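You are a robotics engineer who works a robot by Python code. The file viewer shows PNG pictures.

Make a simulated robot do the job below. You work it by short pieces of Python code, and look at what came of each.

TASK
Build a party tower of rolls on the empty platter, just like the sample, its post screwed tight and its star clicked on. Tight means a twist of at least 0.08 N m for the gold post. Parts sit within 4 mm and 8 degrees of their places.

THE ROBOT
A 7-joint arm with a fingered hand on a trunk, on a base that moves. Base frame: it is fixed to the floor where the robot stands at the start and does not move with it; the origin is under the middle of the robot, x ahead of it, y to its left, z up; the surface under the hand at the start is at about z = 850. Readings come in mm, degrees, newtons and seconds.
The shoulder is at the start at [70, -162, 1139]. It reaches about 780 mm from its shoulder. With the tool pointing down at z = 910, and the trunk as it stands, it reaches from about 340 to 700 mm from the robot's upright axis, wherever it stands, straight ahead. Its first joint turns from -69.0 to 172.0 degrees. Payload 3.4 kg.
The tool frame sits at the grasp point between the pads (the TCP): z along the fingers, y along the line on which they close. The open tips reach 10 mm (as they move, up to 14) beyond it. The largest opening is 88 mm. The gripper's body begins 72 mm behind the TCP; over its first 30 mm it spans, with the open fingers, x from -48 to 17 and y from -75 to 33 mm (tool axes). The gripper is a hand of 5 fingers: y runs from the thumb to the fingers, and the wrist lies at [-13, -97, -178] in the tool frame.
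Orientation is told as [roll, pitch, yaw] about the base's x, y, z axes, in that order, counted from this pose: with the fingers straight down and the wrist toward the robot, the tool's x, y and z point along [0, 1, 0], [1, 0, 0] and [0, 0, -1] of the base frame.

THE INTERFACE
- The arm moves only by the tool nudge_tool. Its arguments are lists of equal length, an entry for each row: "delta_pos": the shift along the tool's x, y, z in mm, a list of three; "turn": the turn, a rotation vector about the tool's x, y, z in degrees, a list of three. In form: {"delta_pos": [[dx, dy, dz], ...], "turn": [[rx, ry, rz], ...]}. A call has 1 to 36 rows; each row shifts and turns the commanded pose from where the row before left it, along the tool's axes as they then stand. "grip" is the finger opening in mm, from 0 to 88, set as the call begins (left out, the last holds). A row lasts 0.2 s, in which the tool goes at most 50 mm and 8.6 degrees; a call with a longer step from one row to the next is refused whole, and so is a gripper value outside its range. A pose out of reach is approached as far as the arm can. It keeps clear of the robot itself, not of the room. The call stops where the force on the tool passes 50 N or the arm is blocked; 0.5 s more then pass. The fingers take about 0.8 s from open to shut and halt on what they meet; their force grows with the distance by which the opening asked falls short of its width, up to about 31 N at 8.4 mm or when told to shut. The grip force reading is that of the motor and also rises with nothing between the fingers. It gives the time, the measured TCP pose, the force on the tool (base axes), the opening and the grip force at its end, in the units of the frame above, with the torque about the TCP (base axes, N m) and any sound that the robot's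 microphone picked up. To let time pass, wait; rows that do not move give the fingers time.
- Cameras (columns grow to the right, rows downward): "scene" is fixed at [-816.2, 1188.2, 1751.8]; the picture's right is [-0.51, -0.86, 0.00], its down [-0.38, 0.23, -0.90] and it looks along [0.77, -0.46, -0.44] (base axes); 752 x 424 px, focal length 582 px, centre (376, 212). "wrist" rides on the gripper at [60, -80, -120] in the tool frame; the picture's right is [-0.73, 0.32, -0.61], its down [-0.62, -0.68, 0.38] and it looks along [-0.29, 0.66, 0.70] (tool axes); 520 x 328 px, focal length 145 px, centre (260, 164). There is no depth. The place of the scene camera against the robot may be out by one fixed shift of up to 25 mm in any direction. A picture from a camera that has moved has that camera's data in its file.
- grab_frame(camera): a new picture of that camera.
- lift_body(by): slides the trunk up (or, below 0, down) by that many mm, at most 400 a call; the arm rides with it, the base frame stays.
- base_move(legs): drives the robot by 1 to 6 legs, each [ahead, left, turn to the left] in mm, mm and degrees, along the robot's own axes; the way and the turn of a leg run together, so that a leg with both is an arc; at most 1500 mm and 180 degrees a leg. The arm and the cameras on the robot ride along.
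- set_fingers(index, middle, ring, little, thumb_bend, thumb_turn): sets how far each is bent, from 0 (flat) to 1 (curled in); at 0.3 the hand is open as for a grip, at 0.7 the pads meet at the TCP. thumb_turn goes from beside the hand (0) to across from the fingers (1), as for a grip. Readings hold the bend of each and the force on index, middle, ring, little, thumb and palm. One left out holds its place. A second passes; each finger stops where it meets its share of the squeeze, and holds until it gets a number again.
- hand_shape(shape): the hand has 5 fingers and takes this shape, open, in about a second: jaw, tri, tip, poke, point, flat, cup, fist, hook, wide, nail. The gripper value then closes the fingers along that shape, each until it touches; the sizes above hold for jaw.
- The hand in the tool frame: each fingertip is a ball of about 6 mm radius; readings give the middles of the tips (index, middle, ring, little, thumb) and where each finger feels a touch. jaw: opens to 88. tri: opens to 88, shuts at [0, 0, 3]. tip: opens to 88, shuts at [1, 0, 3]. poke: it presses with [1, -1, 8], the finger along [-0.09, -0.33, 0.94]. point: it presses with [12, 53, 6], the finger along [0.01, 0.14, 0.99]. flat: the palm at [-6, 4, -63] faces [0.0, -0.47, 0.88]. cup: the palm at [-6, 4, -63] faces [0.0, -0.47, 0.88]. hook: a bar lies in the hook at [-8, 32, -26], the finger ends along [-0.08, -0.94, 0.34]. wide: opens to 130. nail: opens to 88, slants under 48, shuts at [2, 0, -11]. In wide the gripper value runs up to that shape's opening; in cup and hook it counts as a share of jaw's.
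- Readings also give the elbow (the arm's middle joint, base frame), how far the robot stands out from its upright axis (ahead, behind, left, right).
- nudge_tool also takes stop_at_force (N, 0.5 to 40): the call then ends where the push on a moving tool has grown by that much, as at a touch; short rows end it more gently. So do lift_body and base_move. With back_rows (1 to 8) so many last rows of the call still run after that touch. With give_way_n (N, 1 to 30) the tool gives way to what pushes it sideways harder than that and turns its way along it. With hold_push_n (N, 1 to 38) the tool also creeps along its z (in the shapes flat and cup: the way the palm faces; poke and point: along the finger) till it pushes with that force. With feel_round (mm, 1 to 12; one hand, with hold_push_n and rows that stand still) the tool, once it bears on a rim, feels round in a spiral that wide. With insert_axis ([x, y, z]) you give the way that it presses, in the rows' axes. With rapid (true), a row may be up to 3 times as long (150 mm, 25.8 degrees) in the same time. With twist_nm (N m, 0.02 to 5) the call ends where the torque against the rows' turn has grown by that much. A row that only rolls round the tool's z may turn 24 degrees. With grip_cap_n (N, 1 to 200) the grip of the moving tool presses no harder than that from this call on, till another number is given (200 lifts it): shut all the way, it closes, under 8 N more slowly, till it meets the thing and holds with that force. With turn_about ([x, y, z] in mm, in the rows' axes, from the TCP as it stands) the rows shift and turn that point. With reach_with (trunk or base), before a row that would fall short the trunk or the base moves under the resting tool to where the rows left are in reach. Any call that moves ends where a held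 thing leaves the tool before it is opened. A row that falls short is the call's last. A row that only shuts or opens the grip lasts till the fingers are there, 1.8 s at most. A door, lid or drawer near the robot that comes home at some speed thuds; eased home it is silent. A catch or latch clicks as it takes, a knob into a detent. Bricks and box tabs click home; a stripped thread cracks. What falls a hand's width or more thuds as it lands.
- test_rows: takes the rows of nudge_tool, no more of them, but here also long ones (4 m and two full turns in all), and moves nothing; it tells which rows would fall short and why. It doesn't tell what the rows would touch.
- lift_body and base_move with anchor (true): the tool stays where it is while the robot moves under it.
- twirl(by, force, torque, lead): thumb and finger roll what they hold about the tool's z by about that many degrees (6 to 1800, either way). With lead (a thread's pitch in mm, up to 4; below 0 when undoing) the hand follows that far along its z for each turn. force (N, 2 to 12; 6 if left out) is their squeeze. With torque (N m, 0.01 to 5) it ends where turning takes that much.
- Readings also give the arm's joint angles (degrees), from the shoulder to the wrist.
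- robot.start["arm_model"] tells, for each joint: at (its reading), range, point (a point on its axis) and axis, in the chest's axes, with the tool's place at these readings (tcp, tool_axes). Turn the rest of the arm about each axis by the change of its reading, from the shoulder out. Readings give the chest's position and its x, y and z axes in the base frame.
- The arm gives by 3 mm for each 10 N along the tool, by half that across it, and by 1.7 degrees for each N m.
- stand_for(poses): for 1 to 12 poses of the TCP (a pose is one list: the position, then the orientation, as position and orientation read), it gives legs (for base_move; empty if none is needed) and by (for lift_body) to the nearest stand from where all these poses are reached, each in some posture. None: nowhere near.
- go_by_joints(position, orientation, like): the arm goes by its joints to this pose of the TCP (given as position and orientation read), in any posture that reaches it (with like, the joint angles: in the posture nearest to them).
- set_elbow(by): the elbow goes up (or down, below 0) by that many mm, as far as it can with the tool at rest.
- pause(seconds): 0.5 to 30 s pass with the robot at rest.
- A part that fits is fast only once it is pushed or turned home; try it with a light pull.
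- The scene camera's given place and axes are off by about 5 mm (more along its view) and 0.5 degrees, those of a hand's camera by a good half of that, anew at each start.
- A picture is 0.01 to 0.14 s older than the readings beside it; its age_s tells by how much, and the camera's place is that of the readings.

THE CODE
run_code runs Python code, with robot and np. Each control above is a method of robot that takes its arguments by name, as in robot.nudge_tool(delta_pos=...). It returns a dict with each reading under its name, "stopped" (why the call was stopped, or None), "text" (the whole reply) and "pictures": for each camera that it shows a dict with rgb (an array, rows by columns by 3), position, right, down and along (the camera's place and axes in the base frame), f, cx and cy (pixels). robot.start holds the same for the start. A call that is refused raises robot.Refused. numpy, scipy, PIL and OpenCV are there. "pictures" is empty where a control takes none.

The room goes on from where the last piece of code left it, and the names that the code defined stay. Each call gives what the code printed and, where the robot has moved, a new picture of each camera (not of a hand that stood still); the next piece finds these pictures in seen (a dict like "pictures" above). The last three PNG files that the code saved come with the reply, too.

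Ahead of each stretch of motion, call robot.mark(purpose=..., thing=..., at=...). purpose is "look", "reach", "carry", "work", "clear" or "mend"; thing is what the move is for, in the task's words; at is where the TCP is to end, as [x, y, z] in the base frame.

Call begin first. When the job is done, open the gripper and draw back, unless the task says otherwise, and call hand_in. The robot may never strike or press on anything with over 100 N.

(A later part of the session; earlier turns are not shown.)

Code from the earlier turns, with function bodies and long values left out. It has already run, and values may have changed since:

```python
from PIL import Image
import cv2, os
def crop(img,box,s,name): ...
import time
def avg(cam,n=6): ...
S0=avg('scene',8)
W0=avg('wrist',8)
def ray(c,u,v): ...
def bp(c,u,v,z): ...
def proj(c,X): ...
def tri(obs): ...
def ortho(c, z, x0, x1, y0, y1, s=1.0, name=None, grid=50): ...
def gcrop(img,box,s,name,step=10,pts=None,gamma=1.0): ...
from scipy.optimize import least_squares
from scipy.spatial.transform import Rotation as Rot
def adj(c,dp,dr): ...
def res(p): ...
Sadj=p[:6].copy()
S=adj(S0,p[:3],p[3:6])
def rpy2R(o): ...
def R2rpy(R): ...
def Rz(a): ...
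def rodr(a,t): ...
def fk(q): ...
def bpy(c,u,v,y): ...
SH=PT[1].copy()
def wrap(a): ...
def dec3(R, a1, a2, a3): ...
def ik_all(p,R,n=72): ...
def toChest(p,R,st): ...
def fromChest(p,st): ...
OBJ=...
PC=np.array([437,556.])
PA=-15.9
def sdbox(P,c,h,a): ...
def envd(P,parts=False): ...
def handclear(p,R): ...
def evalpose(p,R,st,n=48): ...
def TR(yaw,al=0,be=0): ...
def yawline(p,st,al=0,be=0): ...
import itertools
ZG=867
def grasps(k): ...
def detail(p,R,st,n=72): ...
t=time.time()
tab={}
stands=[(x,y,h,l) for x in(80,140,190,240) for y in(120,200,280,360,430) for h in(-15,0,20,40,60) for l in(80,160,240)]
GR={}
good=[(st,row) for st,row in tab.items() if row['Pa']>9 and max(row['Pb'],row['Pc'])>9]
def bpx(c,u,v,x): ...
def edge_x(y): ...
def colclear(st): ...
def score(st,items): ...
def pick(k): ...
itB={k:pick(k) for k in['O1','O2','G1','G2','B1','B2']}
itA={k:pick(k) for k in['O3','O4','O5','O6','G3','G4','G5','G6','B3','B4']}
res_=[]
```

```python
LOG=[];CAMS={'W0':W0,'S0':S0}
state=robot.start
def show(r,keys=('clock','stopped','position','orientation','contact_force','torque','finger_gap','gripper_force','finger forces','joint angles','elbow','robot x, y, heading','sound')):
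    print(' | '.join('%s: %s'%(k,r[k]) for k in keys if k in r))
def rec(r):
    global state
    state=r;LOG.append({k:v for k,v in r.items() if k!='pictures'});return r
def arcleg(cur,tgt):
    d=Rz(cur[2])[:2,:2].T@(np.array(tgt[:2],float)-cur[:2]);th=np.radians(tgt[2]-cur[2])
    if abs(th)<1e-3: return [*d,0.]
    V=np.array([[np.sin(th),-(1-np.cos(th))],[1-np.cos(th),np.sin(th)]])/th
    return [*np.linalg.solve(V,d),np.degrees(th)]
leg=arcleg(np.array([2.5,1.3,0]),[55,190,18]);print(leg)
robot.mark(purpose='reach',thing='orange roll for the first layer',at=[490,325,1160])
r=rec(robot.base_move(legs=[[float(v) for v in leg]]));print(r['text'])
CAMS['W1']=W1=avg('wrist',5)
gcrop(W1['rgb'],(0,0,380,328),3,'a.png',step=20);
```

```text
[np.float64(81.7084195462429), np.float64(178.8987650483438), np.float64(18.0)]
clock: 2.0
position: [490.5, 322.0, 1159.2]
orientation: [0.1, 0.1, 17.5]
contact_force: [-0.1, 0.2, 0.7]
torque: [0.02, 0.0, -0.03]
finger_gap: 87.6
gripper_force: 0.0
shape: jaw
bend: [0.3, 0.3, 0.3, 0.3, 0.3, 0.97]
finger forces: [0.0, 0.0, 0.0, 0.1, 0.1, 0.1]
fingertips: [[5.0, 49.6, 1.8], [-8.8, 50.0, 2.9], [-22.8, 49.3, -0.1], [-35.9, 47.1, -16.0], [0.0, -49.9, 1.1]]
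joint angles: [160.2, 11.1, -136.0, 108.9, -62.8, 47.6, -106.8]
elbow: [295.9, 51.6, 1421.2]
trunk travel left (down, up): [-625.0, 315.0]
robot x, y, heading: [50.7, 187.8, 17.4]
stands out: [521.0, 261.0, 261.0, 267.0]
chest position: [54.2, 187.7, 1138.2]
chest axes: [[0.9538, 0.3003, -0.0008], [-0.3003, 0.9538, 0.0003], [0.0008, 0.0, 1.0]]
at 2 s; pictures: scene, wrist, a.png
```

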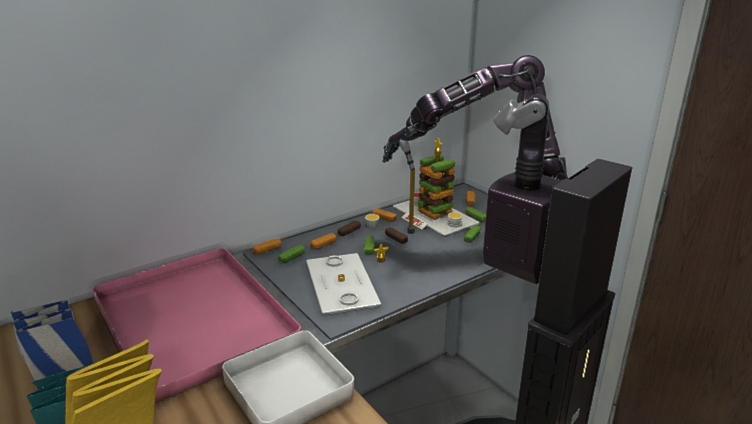

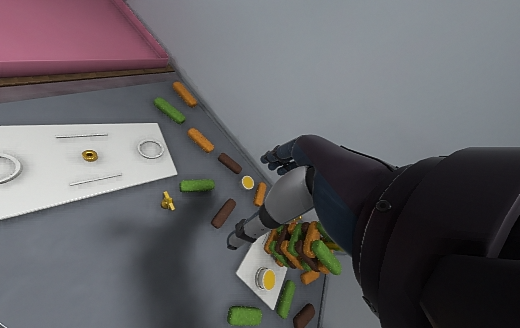

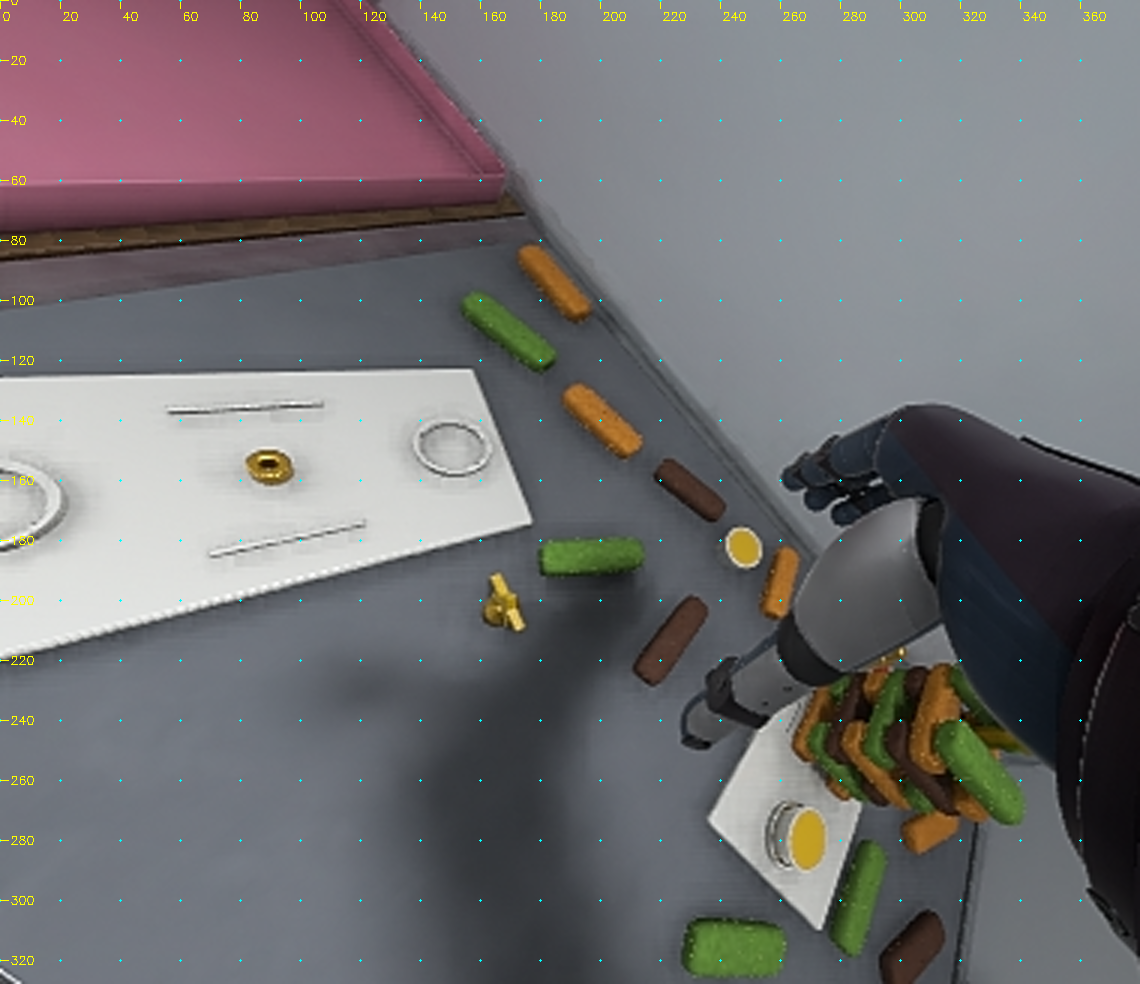

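```python
lib = r'''
from scipy.spatial import ConvexHull
from scipy.ndimage import map_coordinates
def fib(n):
    i=np.arange(n)+.5;z=1-2*i/n;r=np.sqrt(1-z*z);t=np.pi*(1+5**.5)*i
    return np.stack([r*np.cos(t),r*np.sin(t),z],1)
SHAPE=np.array([45.,14.5,12.3,6.,3.5])   # half length, half width, half height, exponents
def supp(n,sh):
    # support point of superellipsoid in object frame for directions n (N,3)
    a,b,c,p,q=sh;pd=p/(p-1);qd=q/(q-1)
    m=np.abs(n)*[a,b,c]+1e-9
    s=(m[:,1]**qd+m[:,2]**qd)**(1/qd);h=(m[:,0]**pd+s**pd)**(1/pd)
    x=(m[:,0]/h)**(pd-1);k=(s/h)**(pd-1)
    return np.sign(n)*np.stack([a*x,b*k*(m[:,1]/s)**(qd-1),c*k*(m[:,2]/s)**(qd-1)],1),h
DIRS=fib(2500)
def rollR(ps):
    R=Rz(ps[3])
    if len(ps)>4: R=R@Rot.from_euler('yx',ps[4:6],degrees=True).as_matrix()
    return R
def rollpts(ps,sh=None):
    return supp(DIRS,SHAPE if sh is None else sh)[0]@rollR(ps).T+ps[:3]
def outline(c,P):
    z=(P-c['position'])@c['along']
    if z.min()<8: return None,None
    uv=proj(c,P);h=ConvexHull(uv).vertices
    return uv[h],P[h]
def resample(uv,P,step=1.0):
    u2=np.r_[uv,uv[:1]];P2=np.r_[P,P[:1]];s=np.r_[0,np.cumsum(np.linalg.norm(np.diff(u2,axis=0),axis=1))]
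    n=int(np.clip(s[-1]/step,24,220));t=np.linspace(0,s[-1],n,endpoint=False)
    f=lambda A,t:np.stack([np.interp(t%s[-1],s,A[:,k]) for k in range(A.shape[1])],1)
    e=f(u2,t);d=f(u2,t+.4)-f(u2,t-.4);d/=np.linalg.norm(d,axis=1)[:,None]
    nn=np.stack([d[:,1],-d[:,0]],1)
    if ((e-e.mean(0))*nn).sum()<0: nn=-nn
    return e,nn,f(P2,t)
def samp(img,uv):
    return np.stack([map_coordinates(img[...,k],[uv[...,1]-.5,uv[...,0]-.5],order=1,mode='nearest') for k in range(3)],-1)
def member(rgb,col):
    r,g,b=rgb[...,0],rgb[...,1],rgb[...,2];s=r+g+b+12
    sg=lambda x:1/(1+np.exp(-np.clip(x,-30,30)))
    if col=='G': return sg(((g-np.maximum(r,b))/s-0.045)/0.012)
    if col=='O': return sg(((g-b)/s-0.11)/0.02)*sg(((r-g)/s-0.08)/0.02)
    if col=='B': return sg(((r-g)/s-0.055)/0.012)*sg((0.10-(g-b)/s)/0.02)*sg((150-r)/10)
def edges(c,e,nn,col,rng=3.0,w=1.6):
    img=c.setdefault('F',c['rgb'].astype(np.float32)) if 'F' not in c else c['F']
    ds=0.2;K=int((rng+w+1)/ds);s=np.arange(-K,K+1)*ds
    tt=np.stack([-nn[:,1],nn[:,0]],1)
    pr=np.mean([samp(img,e[:,None]+nn[:,None]*s[None,:,None]+tt[:,None]*o) for o in(-.6,0,.6)],0)
    k=int(w/ds);mi=member(pr,col)
    ch=pr-pr.mean(-1,keepdims=True)*(0.55 if col=='B' else 0.85)
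    k2=3;g=np.linalg.norm(ch[:,2*k2:]-ch[:,:-2*k2],axis=-1)[:,k-k2:ch.shape[1]-k-k2]
    sc=g*mi[:,:-2*k]*(1-mi[:,2*k:]);ss=s[k:-k]
    sc=sc*(np.abs(ss)<=rng)*np.exp(-0.5*(ss/(rng*1.2))**2)
    i=sc.argmax(1);ar=np.arange(len(e));good=(mi[ar,i]>0.6)&(mi[ar,i+2*k]<0.4)&(sc[ar,i]>1.5)
    off=np.zeros(len(e))
    for j in np.where(good)[0]:
        seg=ch[j,i[j]:i[j]+2*k+1];d=seg[0]-seg[-1];a=np.clip((seg-seg[-1])@d/(d@d+1e-6),-.2,1.2)
        off[j]=ss[i[j]]-k*ds+(a.sum()-0.5*(a[0]+a[-1]))*ds
    E=e+nn*off[:,None];H,Wd=img.shape[:2]
    good&=(E[:,0]>2)&(E[:,0]<Wd-2)&(E[:,1]>2)&(E[:,1]<H-2)
    if c.get('mask') is not None:
        good&=~c['mask'][np.clip(E[:,1].astype(int),0,H-1),np.clip(E[:,0].astype(int),0,Wd-1)]
    return E,good,off
def hidden(c,P,others,grow=1.0):
    C=np.array(c['position'],float);hid=np.zeros(len(P),bool)
    for ps in others:
        R=rollR(ps);a=(C-ps[:3])@R;b=(P-ps[:3])@R;d=b-a;L=np.linalg.norm(d,axis=1)[:,None];d/=L
        t0=-(d@a)[:,None];t=np.minimum(t0+np.linspace(-48,48,33)[None],L-1)
        X=np.abs(a+d[:,None]*t[...,None])/(SHAPE[:3]+grow)
        f=X[...,0]**SHAPE[3]+(X[...,1]**SHAPE[4]+X[...,2]**SHAPE[4])**(SHAPE[3]/SHAPE[4])
        hid|=f.min(1)<1
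    return hid
def rollobs(c,ps,col,rng=3.,others=()):
    uv,P=outline(c,rollpts(ps))
    if uv is None: return None
    H,Wd=c['rgb'].shape[:2]
    if uv[:,0].max()<0 or uv[:,0].min()>Wd or uv[:,1].max()<0 or uv[:,1].min()>H: return None
    e,nn,P=resample(uv,P);E,good,off=edges(c,e,nn,col,rng)
    if len(others): good&=~hidden(c,P,others)
    if good.sum()<6: return None
    return dict(E=E[good],n=nn[good],frac=good.mean(),off=off[good],P=P[good])
def rollres(c,ps,ob,sh=None):
    E,n=ob['E'],ob['n'];d=(E-[c['cx'],c['cy']]);k=-(d*n).sum(1)/c['f']
    N=n[:,:1]*c['right']+n[:,1:]*c['down']+k[:,None]*c['along']
    X,h=supp(N@rollR(ps),SHAPE if sh is None else sh)
    dep=(ob['P']-c['position'])@c['along']
    return (N@(ps[:3]-c['position'])+h)*c['f']/dep
HE=np.zeros(6)
def wcam(c,he=None,ex=None):
    he=HE if he is None else he
    if ex is not None: he=he+ex
    B=np.stack([c['right'],c['down'],c['along']],1);U,_,Vt=np.linalg.svd(B);B=U@Vt
    d=dict(c);d['position']=np.array(c['position'],float)+B@he[:3];B=B@rodv(he[3:6])
    d['right'],d['down'],d['along']=B.T
    return d
def rodv(v):
    n=np.linalg.norm(v)
    return np.eye(3) if n<1e-12 else rodr(np.asarray(v)/n,np.radians(n))
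def fitroll(cams,ps,col,free=(0,1,3),rngs=(6,4,2.5,2),others=(),prior=None):
    ps=np.array(ps,float);free=list(free);p00=ps.copy()
    for rg in rngs:
        obs=[(c,rollobs(c,ps,col,rg,others)) for c in cams];obs=[o for o in obs if o[1] is not None]
        if not obs: return ps,None
        def f(v):
            p=ps.copy();p[free]=v
            return np.concatenate([rollres(c,p,o) for c,o in obs]+[(v-p00[free])*(0.02 if prior is None else np.array(prior))])
        s=least_squares(f,ps[free],loss='soft_l1',f_scale=0.3);ps[free]=s.x
    return ps,(round(float(np.median(np.abs(s.fun))),2),[round(float(o['frac']),2) for c,o in obs])
'''
open('lib1.py','w').write(lib);exec(lib)
for c in(W0,W1,S0): c['F']=c['rgb'].astype(np.float32)
S=adj(S0,Sadj[:3],Sadj[3:])
ROLL={}
for k,(x,y,a) in OBJ.items():
    out=[]
    for c in(W0,W1,S):
        ps,q=fitroll([c],[x,y,862.3,a],k[0]);out.append('%s %s'%(ps[[0,1,3]].round(1),q))
    ROLL[k],q=fitroll([W0,W1],[x,y,862.3,a],k[0]);print(k,' | '.join(out))
def outl(c,poses): return [o for o in (outline(c,rollpts(np.array(p)))[0] for p in poses) if o is not None]
gcrop(W0['rgb'],(0,0,290,328),4,'a.png',0,outl(W0,ROLL.values()));
gcrop(W1['rgb'],(130,60,350,328),5,'b.png',0,outl(W1,ROLL.values()));
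```

```text
O1 [725. 672.  95.] None | [730.9 663.9  95.2] (0.03, [1.0]) | [725.8 672.5  95.9] (0.1, [1.0])
O2 [667.3 501.5 102. ] (0.14, [1.0]) | [668.2 493.8 101.6] (0.04, [1.0]) | [665.  502.  101.6] (0.03, [1.0])
O3 [728.7 228.7  25.2] (0.1, [1.0]) | [730.3 222.3  23.3] (0.14, [1.0]) | [728.1 230.2  22. ] (0.21, [0.96])
O4 [768.  -47.    5.3] (0.05, [1.0]) | [774.2 -70.5  11.5] (0.31, [0.74]) | [765.9 -48.1  82.7] (0.32, [0.98])
O5 [ 685.9 -124.4  -40.6] (0.11, [1.0]) | [ 682.9 -129.5  -41.2] (0.25, [0.94]) | [ 684.2 -125.   -38.6] (0.04, [1.0])
O6 [ 401.8 -118.3   54.3] (0.17, [1.0]) | [ 403. -118.   55.] None | [ 399.7 -117.5   54.1] (0.09, [1.0])
G1 [641.8 619.4 112.3] (0.05, [0.14]) | [645.2 615.8 107.5] (0.07, [1.0]) | [641.5 624.2 106.3] (0.14, [1.0])
G2 [567.8 384.7 -32.8] (0.22, [1.0]) | [569.7 378.2 -33. ] (0.12, [1.0]) | [565.3 387.5 -32.3] (0.13, [1.0])
G3 [458.5  51.1 118.9] (0.16, [1.0]) | [458.3  46.4 119.1] (0.26, [1.0]) | [457.   52.7 119.5] (0.09, [1.0])
G4 [365.4  -2.6 107. ] (0.23, [1.0]) | [365.  -3. 107.] None | [364.6  -3.5 108. ] (0.15, [0.85])
G5 [565.7 -53.9   2.8] (0.11, [1.0]) | [564.7 -54.8   5. ] (0.47, [0.99]) | [561.7 -50.7   4. ] (0.2, [1.0])
G6 [ 466.  -205.2   18.1] (0.13, [0.78]) | [ 460. -208.   16.] None | [ 464.2 -204.8   19.6] (0.07, [1.0])
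B1 [703.7 384.6 105.8] (0.25, [1.0]) | [704.4 377.4 105. ] (0.12, [1.0]) | [700.2 387.5 105.4] (0.11, [1.0])
B2 [578.2 273.7   9.8] (0.36, [1.0]) | [578.6 268.6   8.2] (0.24, [1.0]) | [576.2 277.4  10.5] (0.12, [1.0])
B3 [ 573.  -146.   -30.4] (0.19, [1.0]) | [ 573.1 -149.9  -35.1] (0.16, [0.78]) | [ 569.2 -144.2  -31.7] (0.14, [1.0])
B4 [ 321.4 -141.2   98.8] (0.3, [1.0]) | [ 322. -143.   98.] None | [ 318.4 -137.5  102.1] (0.19, [0.91])
at 2 s; pictures: a.png, b.png
```

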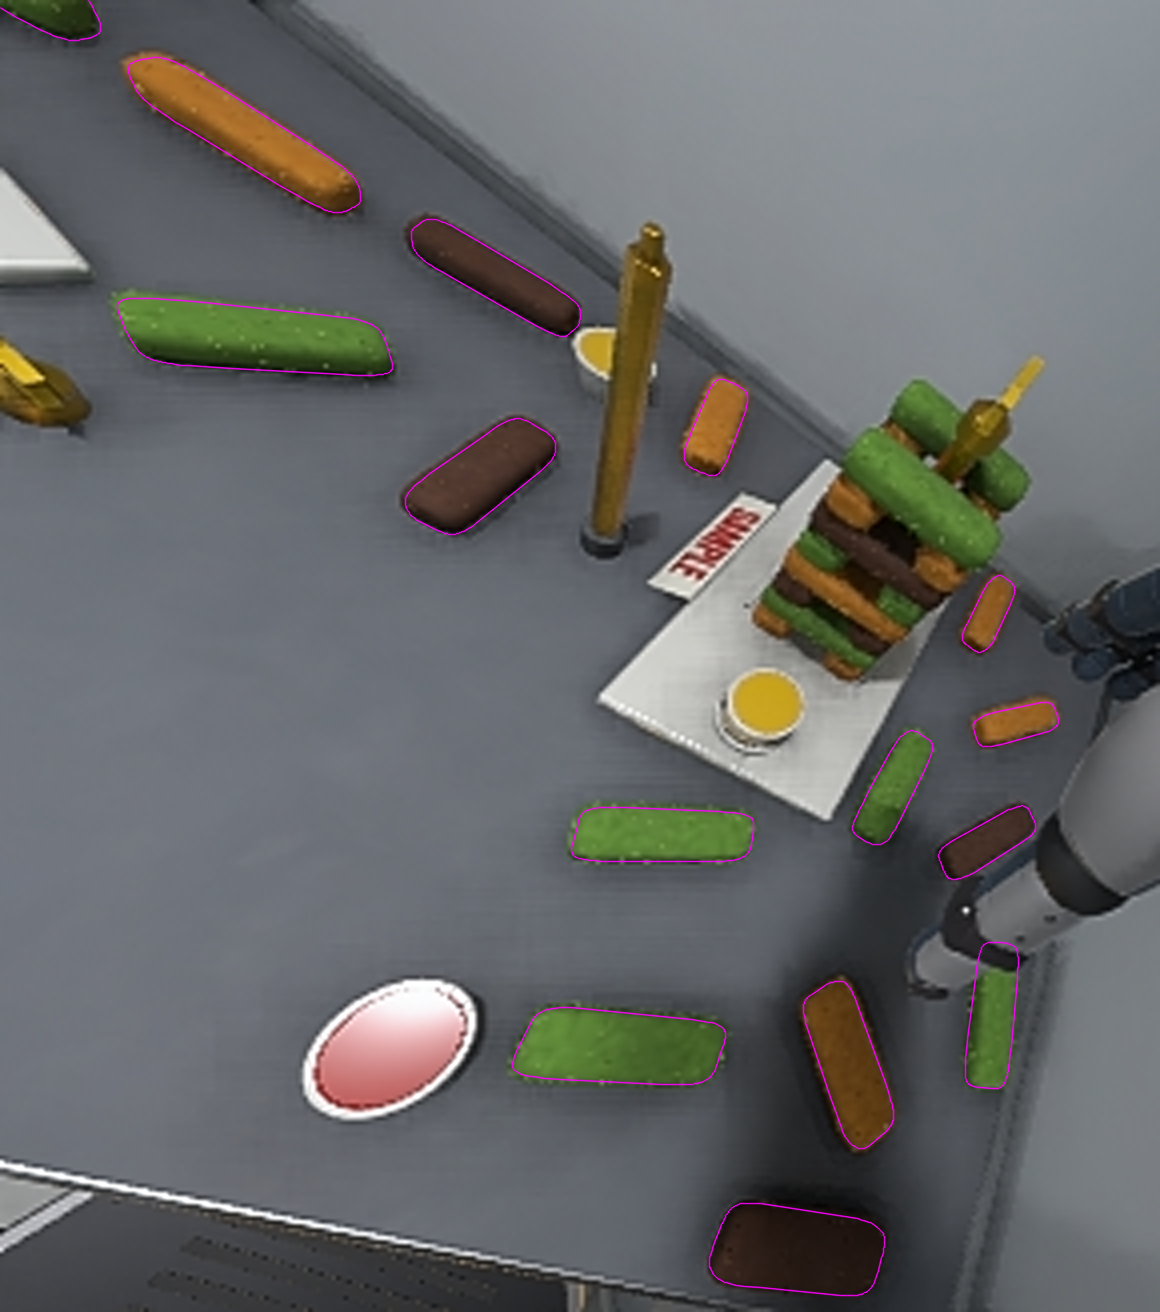

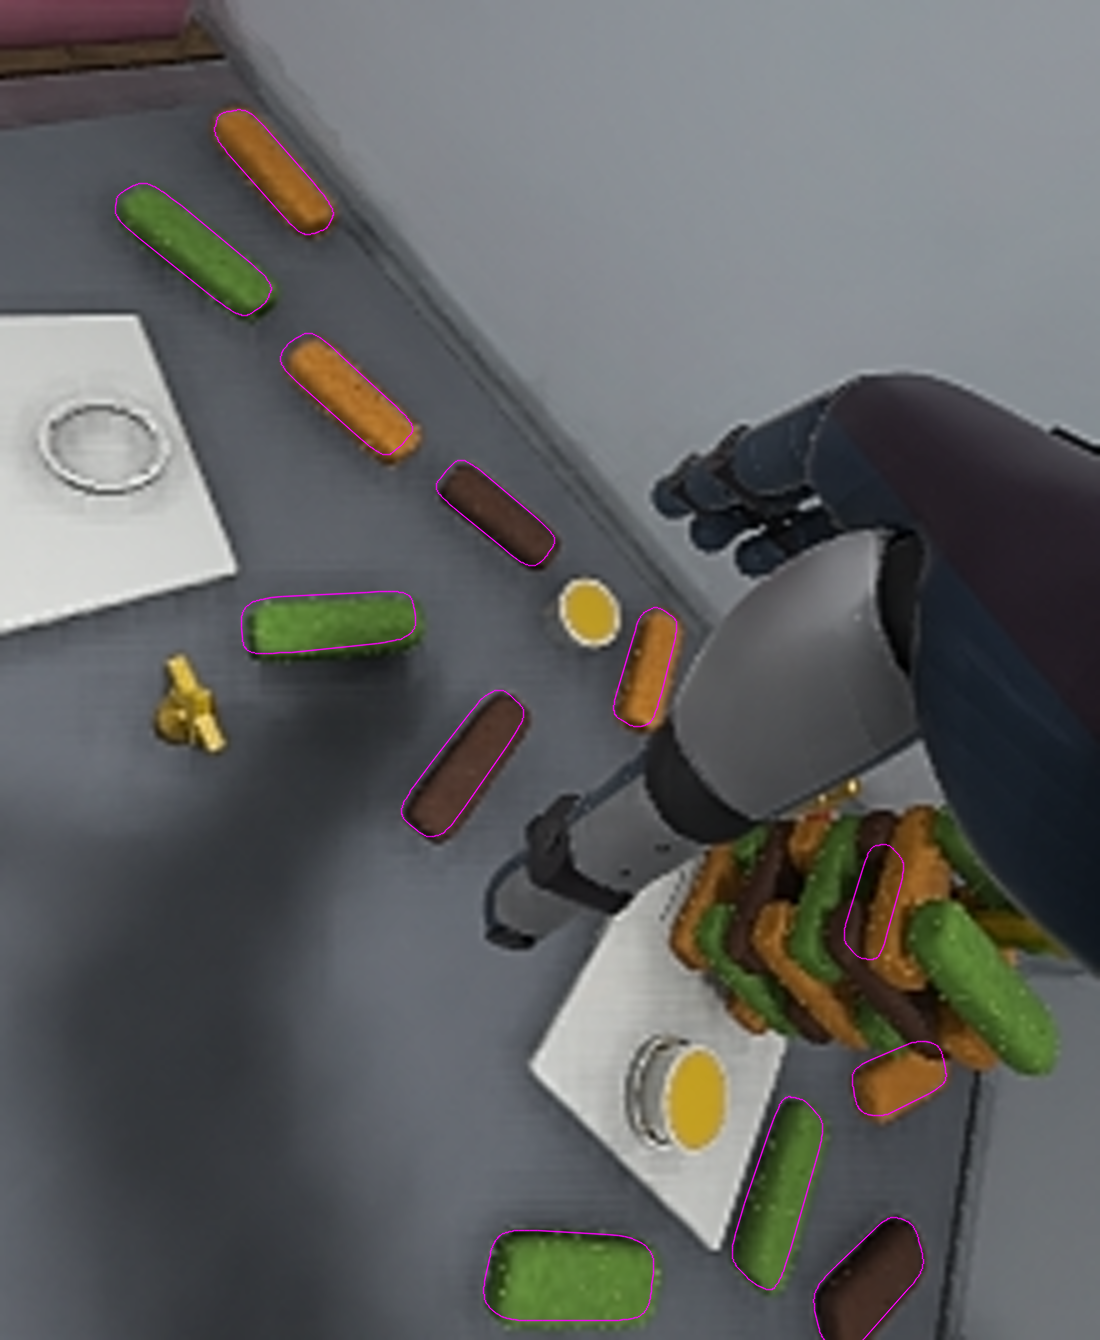

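```python
lib2=r'''
from scipy.sparse import lil_matrix
COLS='OGBOGBOG'
def towerposes(T):
    # T: x,y,z0(top of platter),yaw,pitch,half spacing odd, half spacing even
    out={}
    for l in range(8):
        a=T[3]+(90 if l%2 else 0);s=T[5+l%2]
        for sg in(1,-1):
            n=np.array([-np.sin(np.radians(a)),np.cos(np.radians(a))])*sg*s
            out[(l,sg)]=np.array([T[0]+n[0],T[1]+n[1],T[2]+T[4]*(l+.5),a])
    return out
def lineobs(c,A,B,rng=3.,pol=1,inside=None,trim=3,minc=25):
    # bright inside -> dark outside edge along the 3D segment A-B
    t=np.linspace(0,1,120)[:,None];P=A+(B-A)*t;dep=(P-c['position'])@c['along'];ok=dep>20
    P=P[ok];t=t[ok,0]
    if len(P)<5: return None
    uv=proj(c,P);H,Wd=c['rgb'].shape[:2];ok=(uv[:,0]>4)&(uv[:,0]<Wd-4)&(uv[:,1]>4)&(uv[:,1]<H-4)&(t>0.04)&(t<0.96)
    if ok.sum()<5: return None
    P,uv,t=P[ok],uv[ok],t[ok];d=uv[-1]-uv[0];L=np.linalg.norm(d)
    if L<6: return None
    d/=L;n=np.array([d[1],-d[0]])
    Q=P[len(P)//2];q=proj(c,Q+(inside-Q)*0.02)-proj(c,Q)
    if q@n>0: n=-n
    st=max(1,int(len(uv)/min(L/1.5,40)));uv,t,P=uv[::st],t[::st],P[::st]
    s=np.arange(-int((rng+2)/.2),int((rng+2)/.2)+1)*.2
    pr=samp(c['F'],uv[:,None]+n*s[None,:,None]);lum=pr.mean(-1)
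    g=(lum[:,:-6]-lum[:,6:])[:,7:-7];ss=s[10:-10];i=(g*np.exp(-.5*(ss/(1.5*rng))**2)).argmax(1);ar=np.arange(len(uv))
    off=np.zeros(len(uv));good=g[ar,i]>minc
    for j in ar:
        seg=lum[j,i[j]+2:i[j]+19];a=np.clip((seg-seg[-1])/(seg[0]-seg[-1]+1e-6),-.3,1.3);off[j]=ss[i[j]]-1.6+(a.sum()-.5*(a[0]+a[-1]))*.2
        pin,pout=pr[j,i[j]],pr[j,i[j]+20]
        good[j]&=(np.ptp(pin)<22)&(np.ptp(pout)<28)&(pin.mean()>135)&(50<pout.mean()<150)
    if good.sum()<4: return None
    return dict(E=(uv+n*off[:,None])[good],t=t[good],n=n,P=P[good])
def platcorners(pl,dims,z):
    L,Wd=dims[:2];return np.array([[L,Wd,0],[L,-Wd,0],[-L,-Wd,0],[-L,Wd,0]])@Rz(pl[2]).T+[pl[0],pl[1],z]
def platedges(c,pl,dims,zt):
    # silhouette edges: top edge where the side faces away, bottom edge where it faces the camera
    C=platcorners(pl,dims,zt+dims[2]);ctr=C.mean(0);out=[]
    for i in range(4):
        A,B=C[i],C[(i+1)%4];m=(A+B)/2;nn=(m-ctr)/np.linalg.norm(m-ctr)
        if (c['position']-m)@nn<0: out.append((i,A,B,ctr))
    return out
'''
open('lib2.py','w').write(lib2);exec(lib2)
G=dict(he=np.zeros(6),sc=Sadj.copy(),sh=SHAPE.copy(),zt=np.array([850.]),T=np.array([652,64,856,5.,24.6,30,30]),pl=np.array([437,556,-15.9]),spl=np.array([652,64,5.]),pd=np.array([143,81,6.]))
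for k in ROLL: G['r'+k]=ROLL[k][[0,1,3]].copy()
G['rO4']=np.array([768,-47,5.3])
VIEWS={'W0':dict(c=W0,rolls=list(OBJ),tower=True),'W1':dict(c=W1,rolls=[k for k in OBJ if k!='O4'],tower=True),'S0':dict(c=S0,rolls=[k for k in OBJ if k!='O4'],tower=True)}
lib3=r'''
def camof(G,v):
    if v[0]=='S': return adj(VIEWS[v]['c'],G['sc'][:3],G['sc'][3:])
    return wcam(VIEWS[v]['c'],G['he'],G.get('x'+v))
def rp(G,k): g=G['r'+k];return np.array([g[0],g[1],G['zt'][0]+G['sh'][2],g[2]])
def BA(rngs=(4,2.5,2),fixed=(),verbose=True,views=None,vs=(0.5,0.08)):
    global SHAPE,HE
    views=list(VIEWS) if views is None else views
    for v in views:
        if v[0]=='W': G.setdefault('x'+v,np.zeros(6))
    for rg in rngs:
        SHAPE=G['sh'].copy();blocks=[]
        tp=towerposes(G['T'])
        for v in views:
            V=VIEWS[v];c=camof(G,v);ck=['sc'] if v[0]=='S' else ['he','x'+v];obs=[];deps=set(ck+['sh','zt'])
            for k in V['rolls']:
                o=rollobs(c,rp(G,k),k[0],rg,list(tp.values()))
                if o and o['frac']>0.35: obs.append(('r',k,o));deps.add('r'+k)
            if V.get('tower'):
                for k,ps in tp.items():
                    o=rollobs(c,ps,COLS[k[0]],min(rg,2.5),[p for kk,p in tp.items() if kk!=k])
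                    if o: obs.append(('t',k,o));deps.add('T')
            for nm in V.get('plats',('pl','spl')):
                for i,A,B,ctr in platedges(c,G[nm],G['pd'],G['zt'][0]):
                    o=lineobs(c,A,B,rg,inside=ctr)
                    if o: obs.append(('p',(nm,i),o));deps|={nm,'pd'}
            def mk(v,obs):
                def f(g):
                    c=camof(g,v);r=[];tp=towerposes(g['T'])
                    for ty,k,o in obs:
                        w=min(1,(50/len(o['E']))**.5)
                        if ty=='r': r.append(w*rollres(c,rp(g,k),o,g['sh']))
                        elif ty=='t': r.append(w*0.7*rollres(c,tp[k],o,g['sh']))
                        else:
                            C=platcorners(g[k[0]],g['pd'],g['zt'][0]+g['pd'][2]);A,B=C[k[1]],C[(k[1]+1)%4]
                            r.append(0.7*(proj(c,A+(B-A)*o['t'][:,None])-o['E'])@o['n'])
                    return np.concatenate(r)
                return f
            if obs: blocks.append((mk(v,obs),deps,v))
        keys=[k for k in G if k not in fixed and any(k in b[1] for b in blocks)]
        idx={};n=0
        for k in keys: idx[k]=np.arange(n,n+len(G[k]));n+=len(G[k])
        for it in range(3):
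            Hs=np.zeros((n,n));gs=np.zeros(n);st=[]
            for f,deps,v in blocks:
                r=f(G);w=1/(1+(r/0.35)**2)/0.6**2;ks=[k for k in deps if k in idx];J=[];ii=[]
                for k in ks:
                    for j in range(len(G[k])):
                        g=dict(G);g[k]=G[k].copy();g[k][j]+=0.01;J.append((f(g)-r)/0.01);ii.append(idx[k][j])
                J=np.array(J);Hs[np.ix_(ii,ii)]+=(J*w)@J.T;gs[ii]+=(J*w)@r;st.append('%s:%.2f'%(v,np.median(np.abs(r))))
            def prior(k,mu,sd):
                if k in idx: Hs[idx[k],idx[k]]+=1/np.array(sd,float)**2;gs[idx[k]]+=(G[k]-mu)/np.array(sd,float)**2
            prior('he',0,[2.5]*3+[.3]*3);prior('sc',0,[18]*3+[.4]*3);prior('sh',[45,14.5,12.3,6,3.5],[3,2,2,2,1]);prior('pd',[143,81,6],[5,5,2])
            prior('zt',ZT0[0],[ZT0[1]])
            for k in keys:
                if k[0]=='x': prior(k,0,[vs[0]]*3+[vs[1]]*3)
            Hs+=np.eye(n)*1e-3;d=-np.linalg.solve(Hs,gs)
            for k in keys: G[k]=G[k]+d[idx[k]]
    SHAPE=G['sh'].copy();HE=G['he'].copy();sd=np.sqrt(np.diag(np.linalg.inv(Hs)))
    if verbose:
        print(' '.join(st))
        for k in keys:
            if k[0]!='r' and (k[0]!='x' or verbose>1): print(k,G[k].round(2),'+-',sd[idx[k]].round(2))
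'''
open('lib3.py','w').write(lib3);exec(lib3)
np.set_printoptions(suppress=True,linewidth=170)
ZT0=[850,10]
t=time.time();BA((5,3,2,2),verbose=2);print(time.time()-t)
tp=towerposes(G['T'])
def visedges(c,tp):
    out=[]
    for k,ps in tp.items():
        uv,P=outline(c,rollpts(ps))
        if uv is None: continue
        e,nn,P=resample(uv,P,1.0);out+=list(e[~hidden(c,P,[p for kk,p in tp.items() if kk!=k],0)])
    return out
def dots(im,box,s,pts,name):
    for p in pts: cv2.circle(im,(int((p[0]-box[0])*s),int((p[1]-box[1])*s)),1,(255,0,255),-1)
    Image.fromarray(im).save(name)
for v,box,s,nm in[('W0',(180,85,270,180),10,'a.png'),('W1',(255,210,350,290),10,'b.png'),('S0',(405,145,465,225),11,'c.png')]:
    c=camof(G,v);dots(gcrop(c['rgb'],box,s,None,0),box,s,visedges(c,tp),nm)
```

```text
W0:0.08 W1:0.11 S0:0.13
he [-1.03  0.79 -2.64 -0.14  0.21  0.  ] +- [2.26 2.21 2.29 0.12 0.11 0.12]
sc [-11.84  -9.48  15.88   0.02  -0.24   0.2 ] +- [5.14 4.79 4.03 0.05 0.08 0.17]
sh [44.68 15.2  12.4   6.04  3.21] +- [0.22 0.12 0.25 0.23 0.18]
zt [858.34] +- [2.82]
T [643.21  63.15 869.39   4.58  25.1   28.96  29.19] +- [2.96 2.62 2.81 0.26 0.11 0.21 0.2 ]
pl [425.66 547.35 -16.15] +- [5.38 2.78 0.24]
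spl [637.65  63.07   4.58] +- [6.3  2.68 0.29]
pd [143.    79.1   10.97] +- [4.82 0.44 0.64]
xW0 [-0.07 -0.12 -0.17 -0.05  0.06  0.06] +- [0.46 0.47 0.44 0.07 0.07 0.06]
xW1 [ 0.03  0.15  0.06  0.04 -0.04 -0.06] +- [0.46 0.48 0.44 0.06 0.07 0.06]
15.598423719406128
at 2 s; pictures: a.png, b.png, c.png
```

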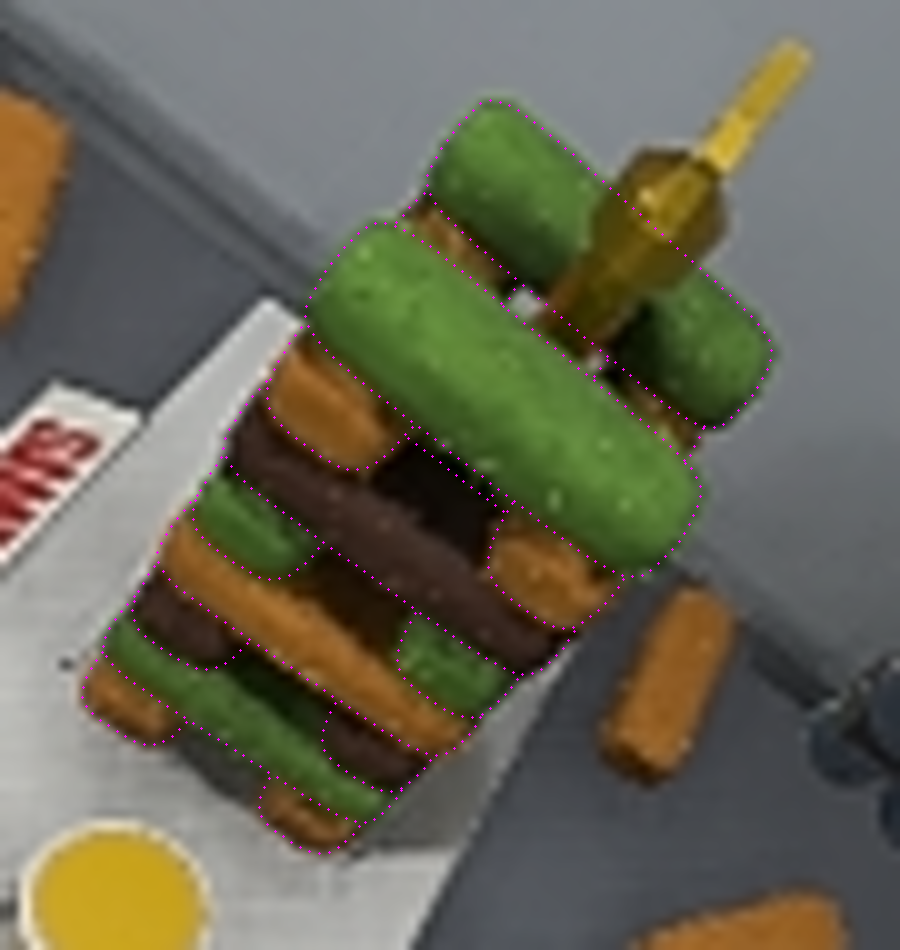

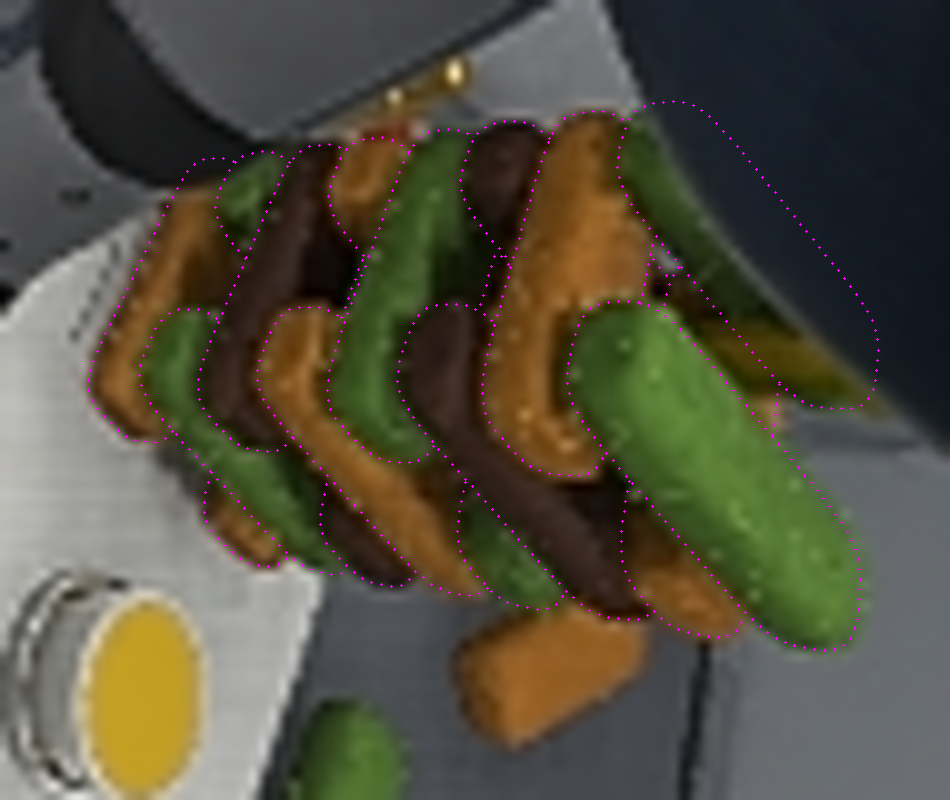

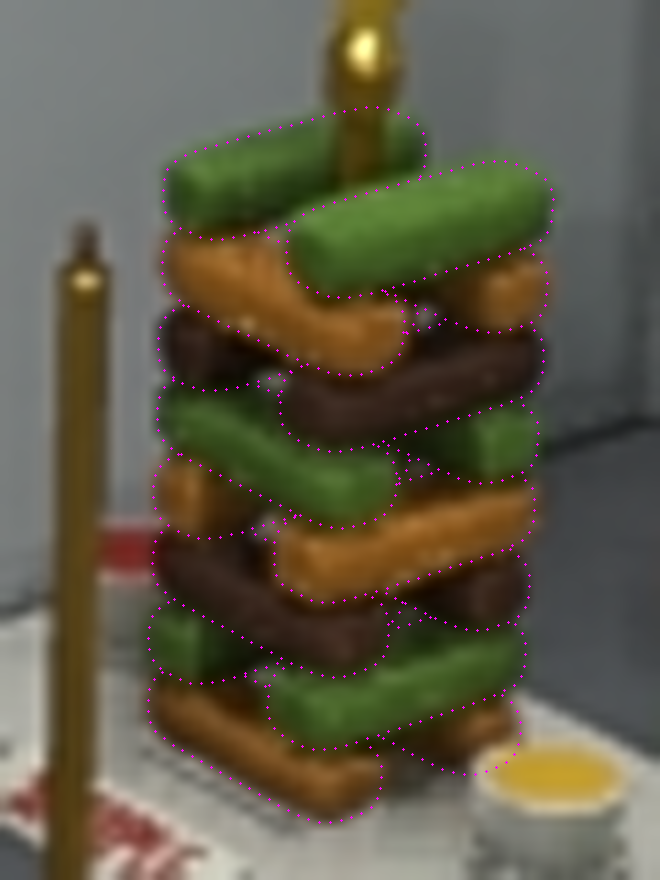

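```python
for k in OBJ: print(k,G['r'+k].round(1),end='; ')
print()
for l in(0,100,200): print(l,evalpose(np.array([410,720,1160.]),TR(50),(115,372,50,l)))
leg=arcleg(np.array([53.5,187.7,17.5]),[112,372,50]);print(leg)
robot.mark(purpose='reach',thing='orange roll for the first layer',at=[410,718,1160])
r=rec(robot.base_move(legs=[[float(v) for v in leg]]));show(r);print(r['chest position'])
CAMS['W2']=W2=avg('wrist',5);W2['F']=W2['rgb'].astype(np.float32)
gcrop(W2['rgb'],(100,60,380,328),4,'a.png',step=20);
```

```text
O1 [722.4 655.9  94.7]; O2 [661.  489.7 101.4]; O3 [721.3 223.5  24.1]; O4 [759.6 -47.6   4.1]; O5 [ 677.8 -123.8  -39.6]; O6 [ 398.4 -115.9   53.5]; G1 [638.6 608.9 107.7]; G2 [563.6 376.7 -32.2]; G3 [454.7  50.1 119.3]; G4 [363.1  -2.  107.3]; G5 [559.7 -53.2   2.4]; G6 [ 461.6 -201.5   18.8]; B1 [696.6 375.7 106.6]; B2 [573.5 268.6   9.1]; B3 [ 566.6 -144.   -33.6]; B4 [ 319.1 -138.3   99.3]; 
0 (np.float64(18.70552128787358), (array([ 151.29447871,   18.31756938, -123.78233695,  108.65736533,  -73.68880157,   59.74437428, -101.02003176]), array([ 441.41176539,  395.51246845, 1394.75941638])))
100 (np.float64(20.823428082444224), (array([ 137.06574465,   19.64655234, -122.36399842,  119.43261257,  -96.02496928,   60.17657192,  -81.31105277]), array([ 482.83381144,  434.55729361, 1447.16337597])))
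200 (np.float64(17.948596023284438), (array([ 124.72073826,   15.52221026, -129.05140398,  123.12118501, -116.32911336,   59.07979907,  -64.19290507]), array([ 496.53086574,  481.67700191, 1496.75141944])))
[np.float64(153.07652418792168), np.float64(122.37297902281267), np.float64(32.5)]
clock: 4.3 | stopped: None | position: [406.8, 720.8, 1158.7] | orientation: [0.1, 0.1, 49.9] | contact_force: [0.7, 0.1, -0.3] | torque: [-0.01, -0.03, -0.01] | finger_gap: 87.6 | gripper_force: 0.1 | finger forces: [0.1, 0.0, 0.0, 0.0, 0.0, 0.0] | joint angles: [160.2, 11.1, -136.0, 108.9, -62.8, 47.6, -106.8] | elbow: [390.5, 390.5, 1422.0] | robot x, y, heading: [108.9, 371.9, 49.9]
[110.7, 373.7, 1137.8]
at 4 s; pictures: scene, wrist, a.png
```

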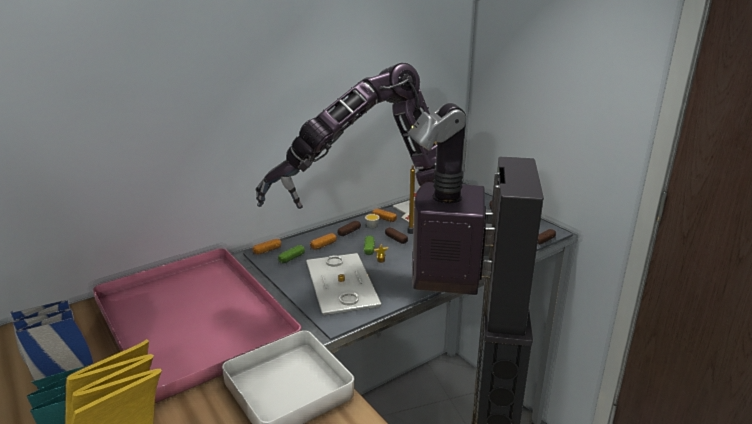

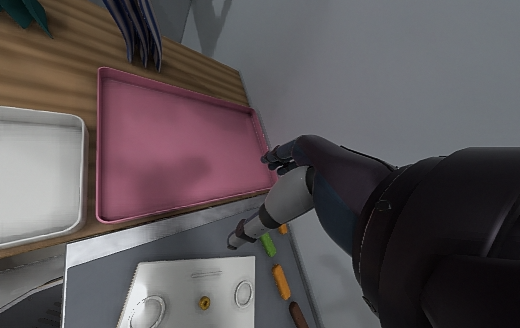

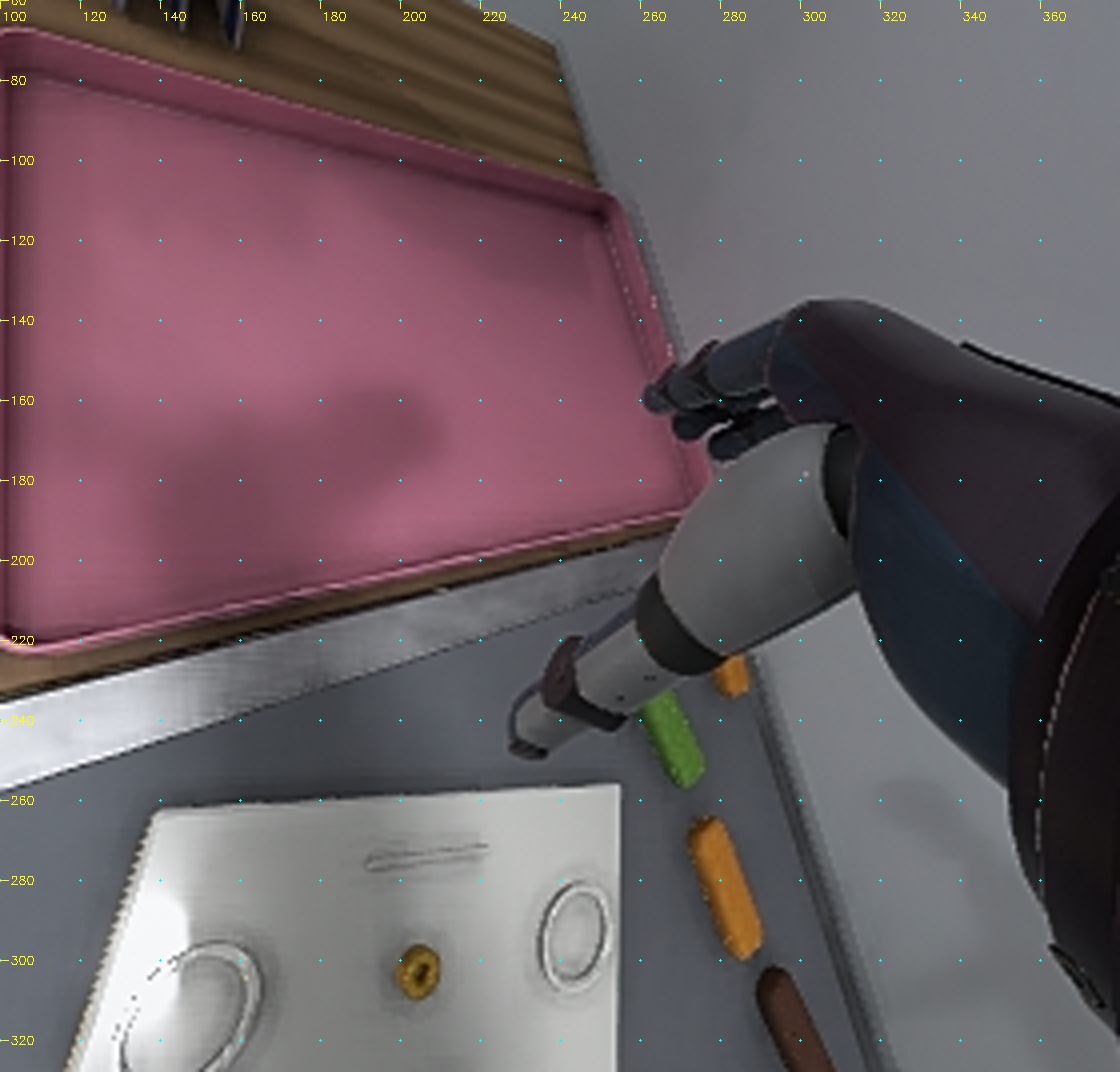

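```python
VIEWS['W2']=dict(c=W2,rolls=['O2','B1','G1'],plats=('pl',))
G['pl']=np.array([431,547,-16.15]);G['spl']=np.array([643,63,4.6]);G['pd']=np.array([140,79.1,11.])
BA((4,2.5,2),verbose=2)
robot.mark(purpose='reach',thing='orange roll for the first layer',at=[407,721,1159])
r=rec(robot.lift_body(by=200,anchor=True));show(r);print(r['chest position'])
r=rec(robot.hand_shape(shape='tri'));print(r['text'])
```

```text
W0:0.08 W1:0.11 S0:0.13 W2:0.10
he [-1.09  0.79 -2.82 -0.16  0.24 -0.01] +- [2.18 2.06 2.24 0.11 0.11 0.11]
sc [-12.54  -9.68  15.6    0.02  -0.25   0.21] +- [4.16 4.   3.93 0.05 0.08 0.16]
sh [44.68 15.2  12.44  6.07  3.17] +- [0.2  0.11 0.25 0.22 0.17]
zt [858.26] +- [2.73]
T [643.12  63.12 869.43   4.58  25.1   28.98  29.22] +- [2.93 2.53 2.74 0.25 0.1  0.2  0.2 ]
pl [425.57 547.26 -16.17] +- [5.33 2.5  0.23]
spl [637.7   63.     4.59] +- [6.3  2.58 0.28]
pd [143.01  79.11  11.04] +- [4.82 0.4  0.6 ]
xW0 [-0.09 -0.1  -0.17 -0.04  0.05  0.06] +- [0.46 0.46 0.43 0.06 0.07 0.06]
xW1 [-0.04  0.18  0.19  0.06 -0.06 -0.05] +- [0.42 0.42 0.41 0.06 0.06 0.05]
xW2 [ 0.09 -0.05 -0.12 -0.02  0.03 -0.01] +- [0.48 0.49 0.49 0.07 0.07 0.07]
clock: 7.9 | stopped: None | position: [406.5, 720.8, 1157.6] | orientation: [0.1, 0.1, 49.9] | contact_force: [0.1, -0.9, -0.5] | torque: [0.06, 0.0, 0.0] | finger_gap: 87.6 | gripper_force: 0.0 | finger forces: [0.0, 0.0, 0.1, 0.1, 0.0, 0.0] | joint angles: [138.9, -0.5, -146.8, 123.2, -117.4, 37.0, -48.8] | elbow: [406.2, 503.4, 1556.1] | robot x, y, heading: [108.9, 372.0, 49.9]
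[111.1, 374.0, 1339.2]
clock: 8.8
position: [406.5, 720.7, 1158.1]
orientation: [0.1, 0.0, 49.9]
contact_force: [-1.0, -0.1, -0.1]
torque: [0.01, 0.0, -0.01]
finger_gap: 86.4
gripper_force: 0.2
shape: tri
bend: [0.31, 0.3, 0.93, 0.93, 0.3, 0.97]
finger forces: [0.0, 0.0, 0.0, 0.0, 0.0, 0.0]
fingertips: [[7.6, 49.0, 2.3], [-6.9, 49.4, 2.6], [-20.3, -6.4, -44.3], [-29.9, -7.2, -47.6], [0.0, -49.9, 1.1]]
joint angles: [139.0, -0.5, -146.8, 123.2, -117.3, 36.9, -48.9]
elbow: [406.2, 503.4, 1556.1]
trunk travel left (down, up): [-825.0, 115.0]
robot x, y, heading: [108.9, 372.0, 49.9]
stands out: [521.0, 261.0, 261.0, 261.0]
chest position: [111.1, 373.9, 1339.1]
chest axes: [[0.6445, 0.7646, -0.0007], [-0.7646, 0.6445, 0.0008], [0.001, 0.0, 1.0]]
at 9 s; pictures: scene, wrist
```

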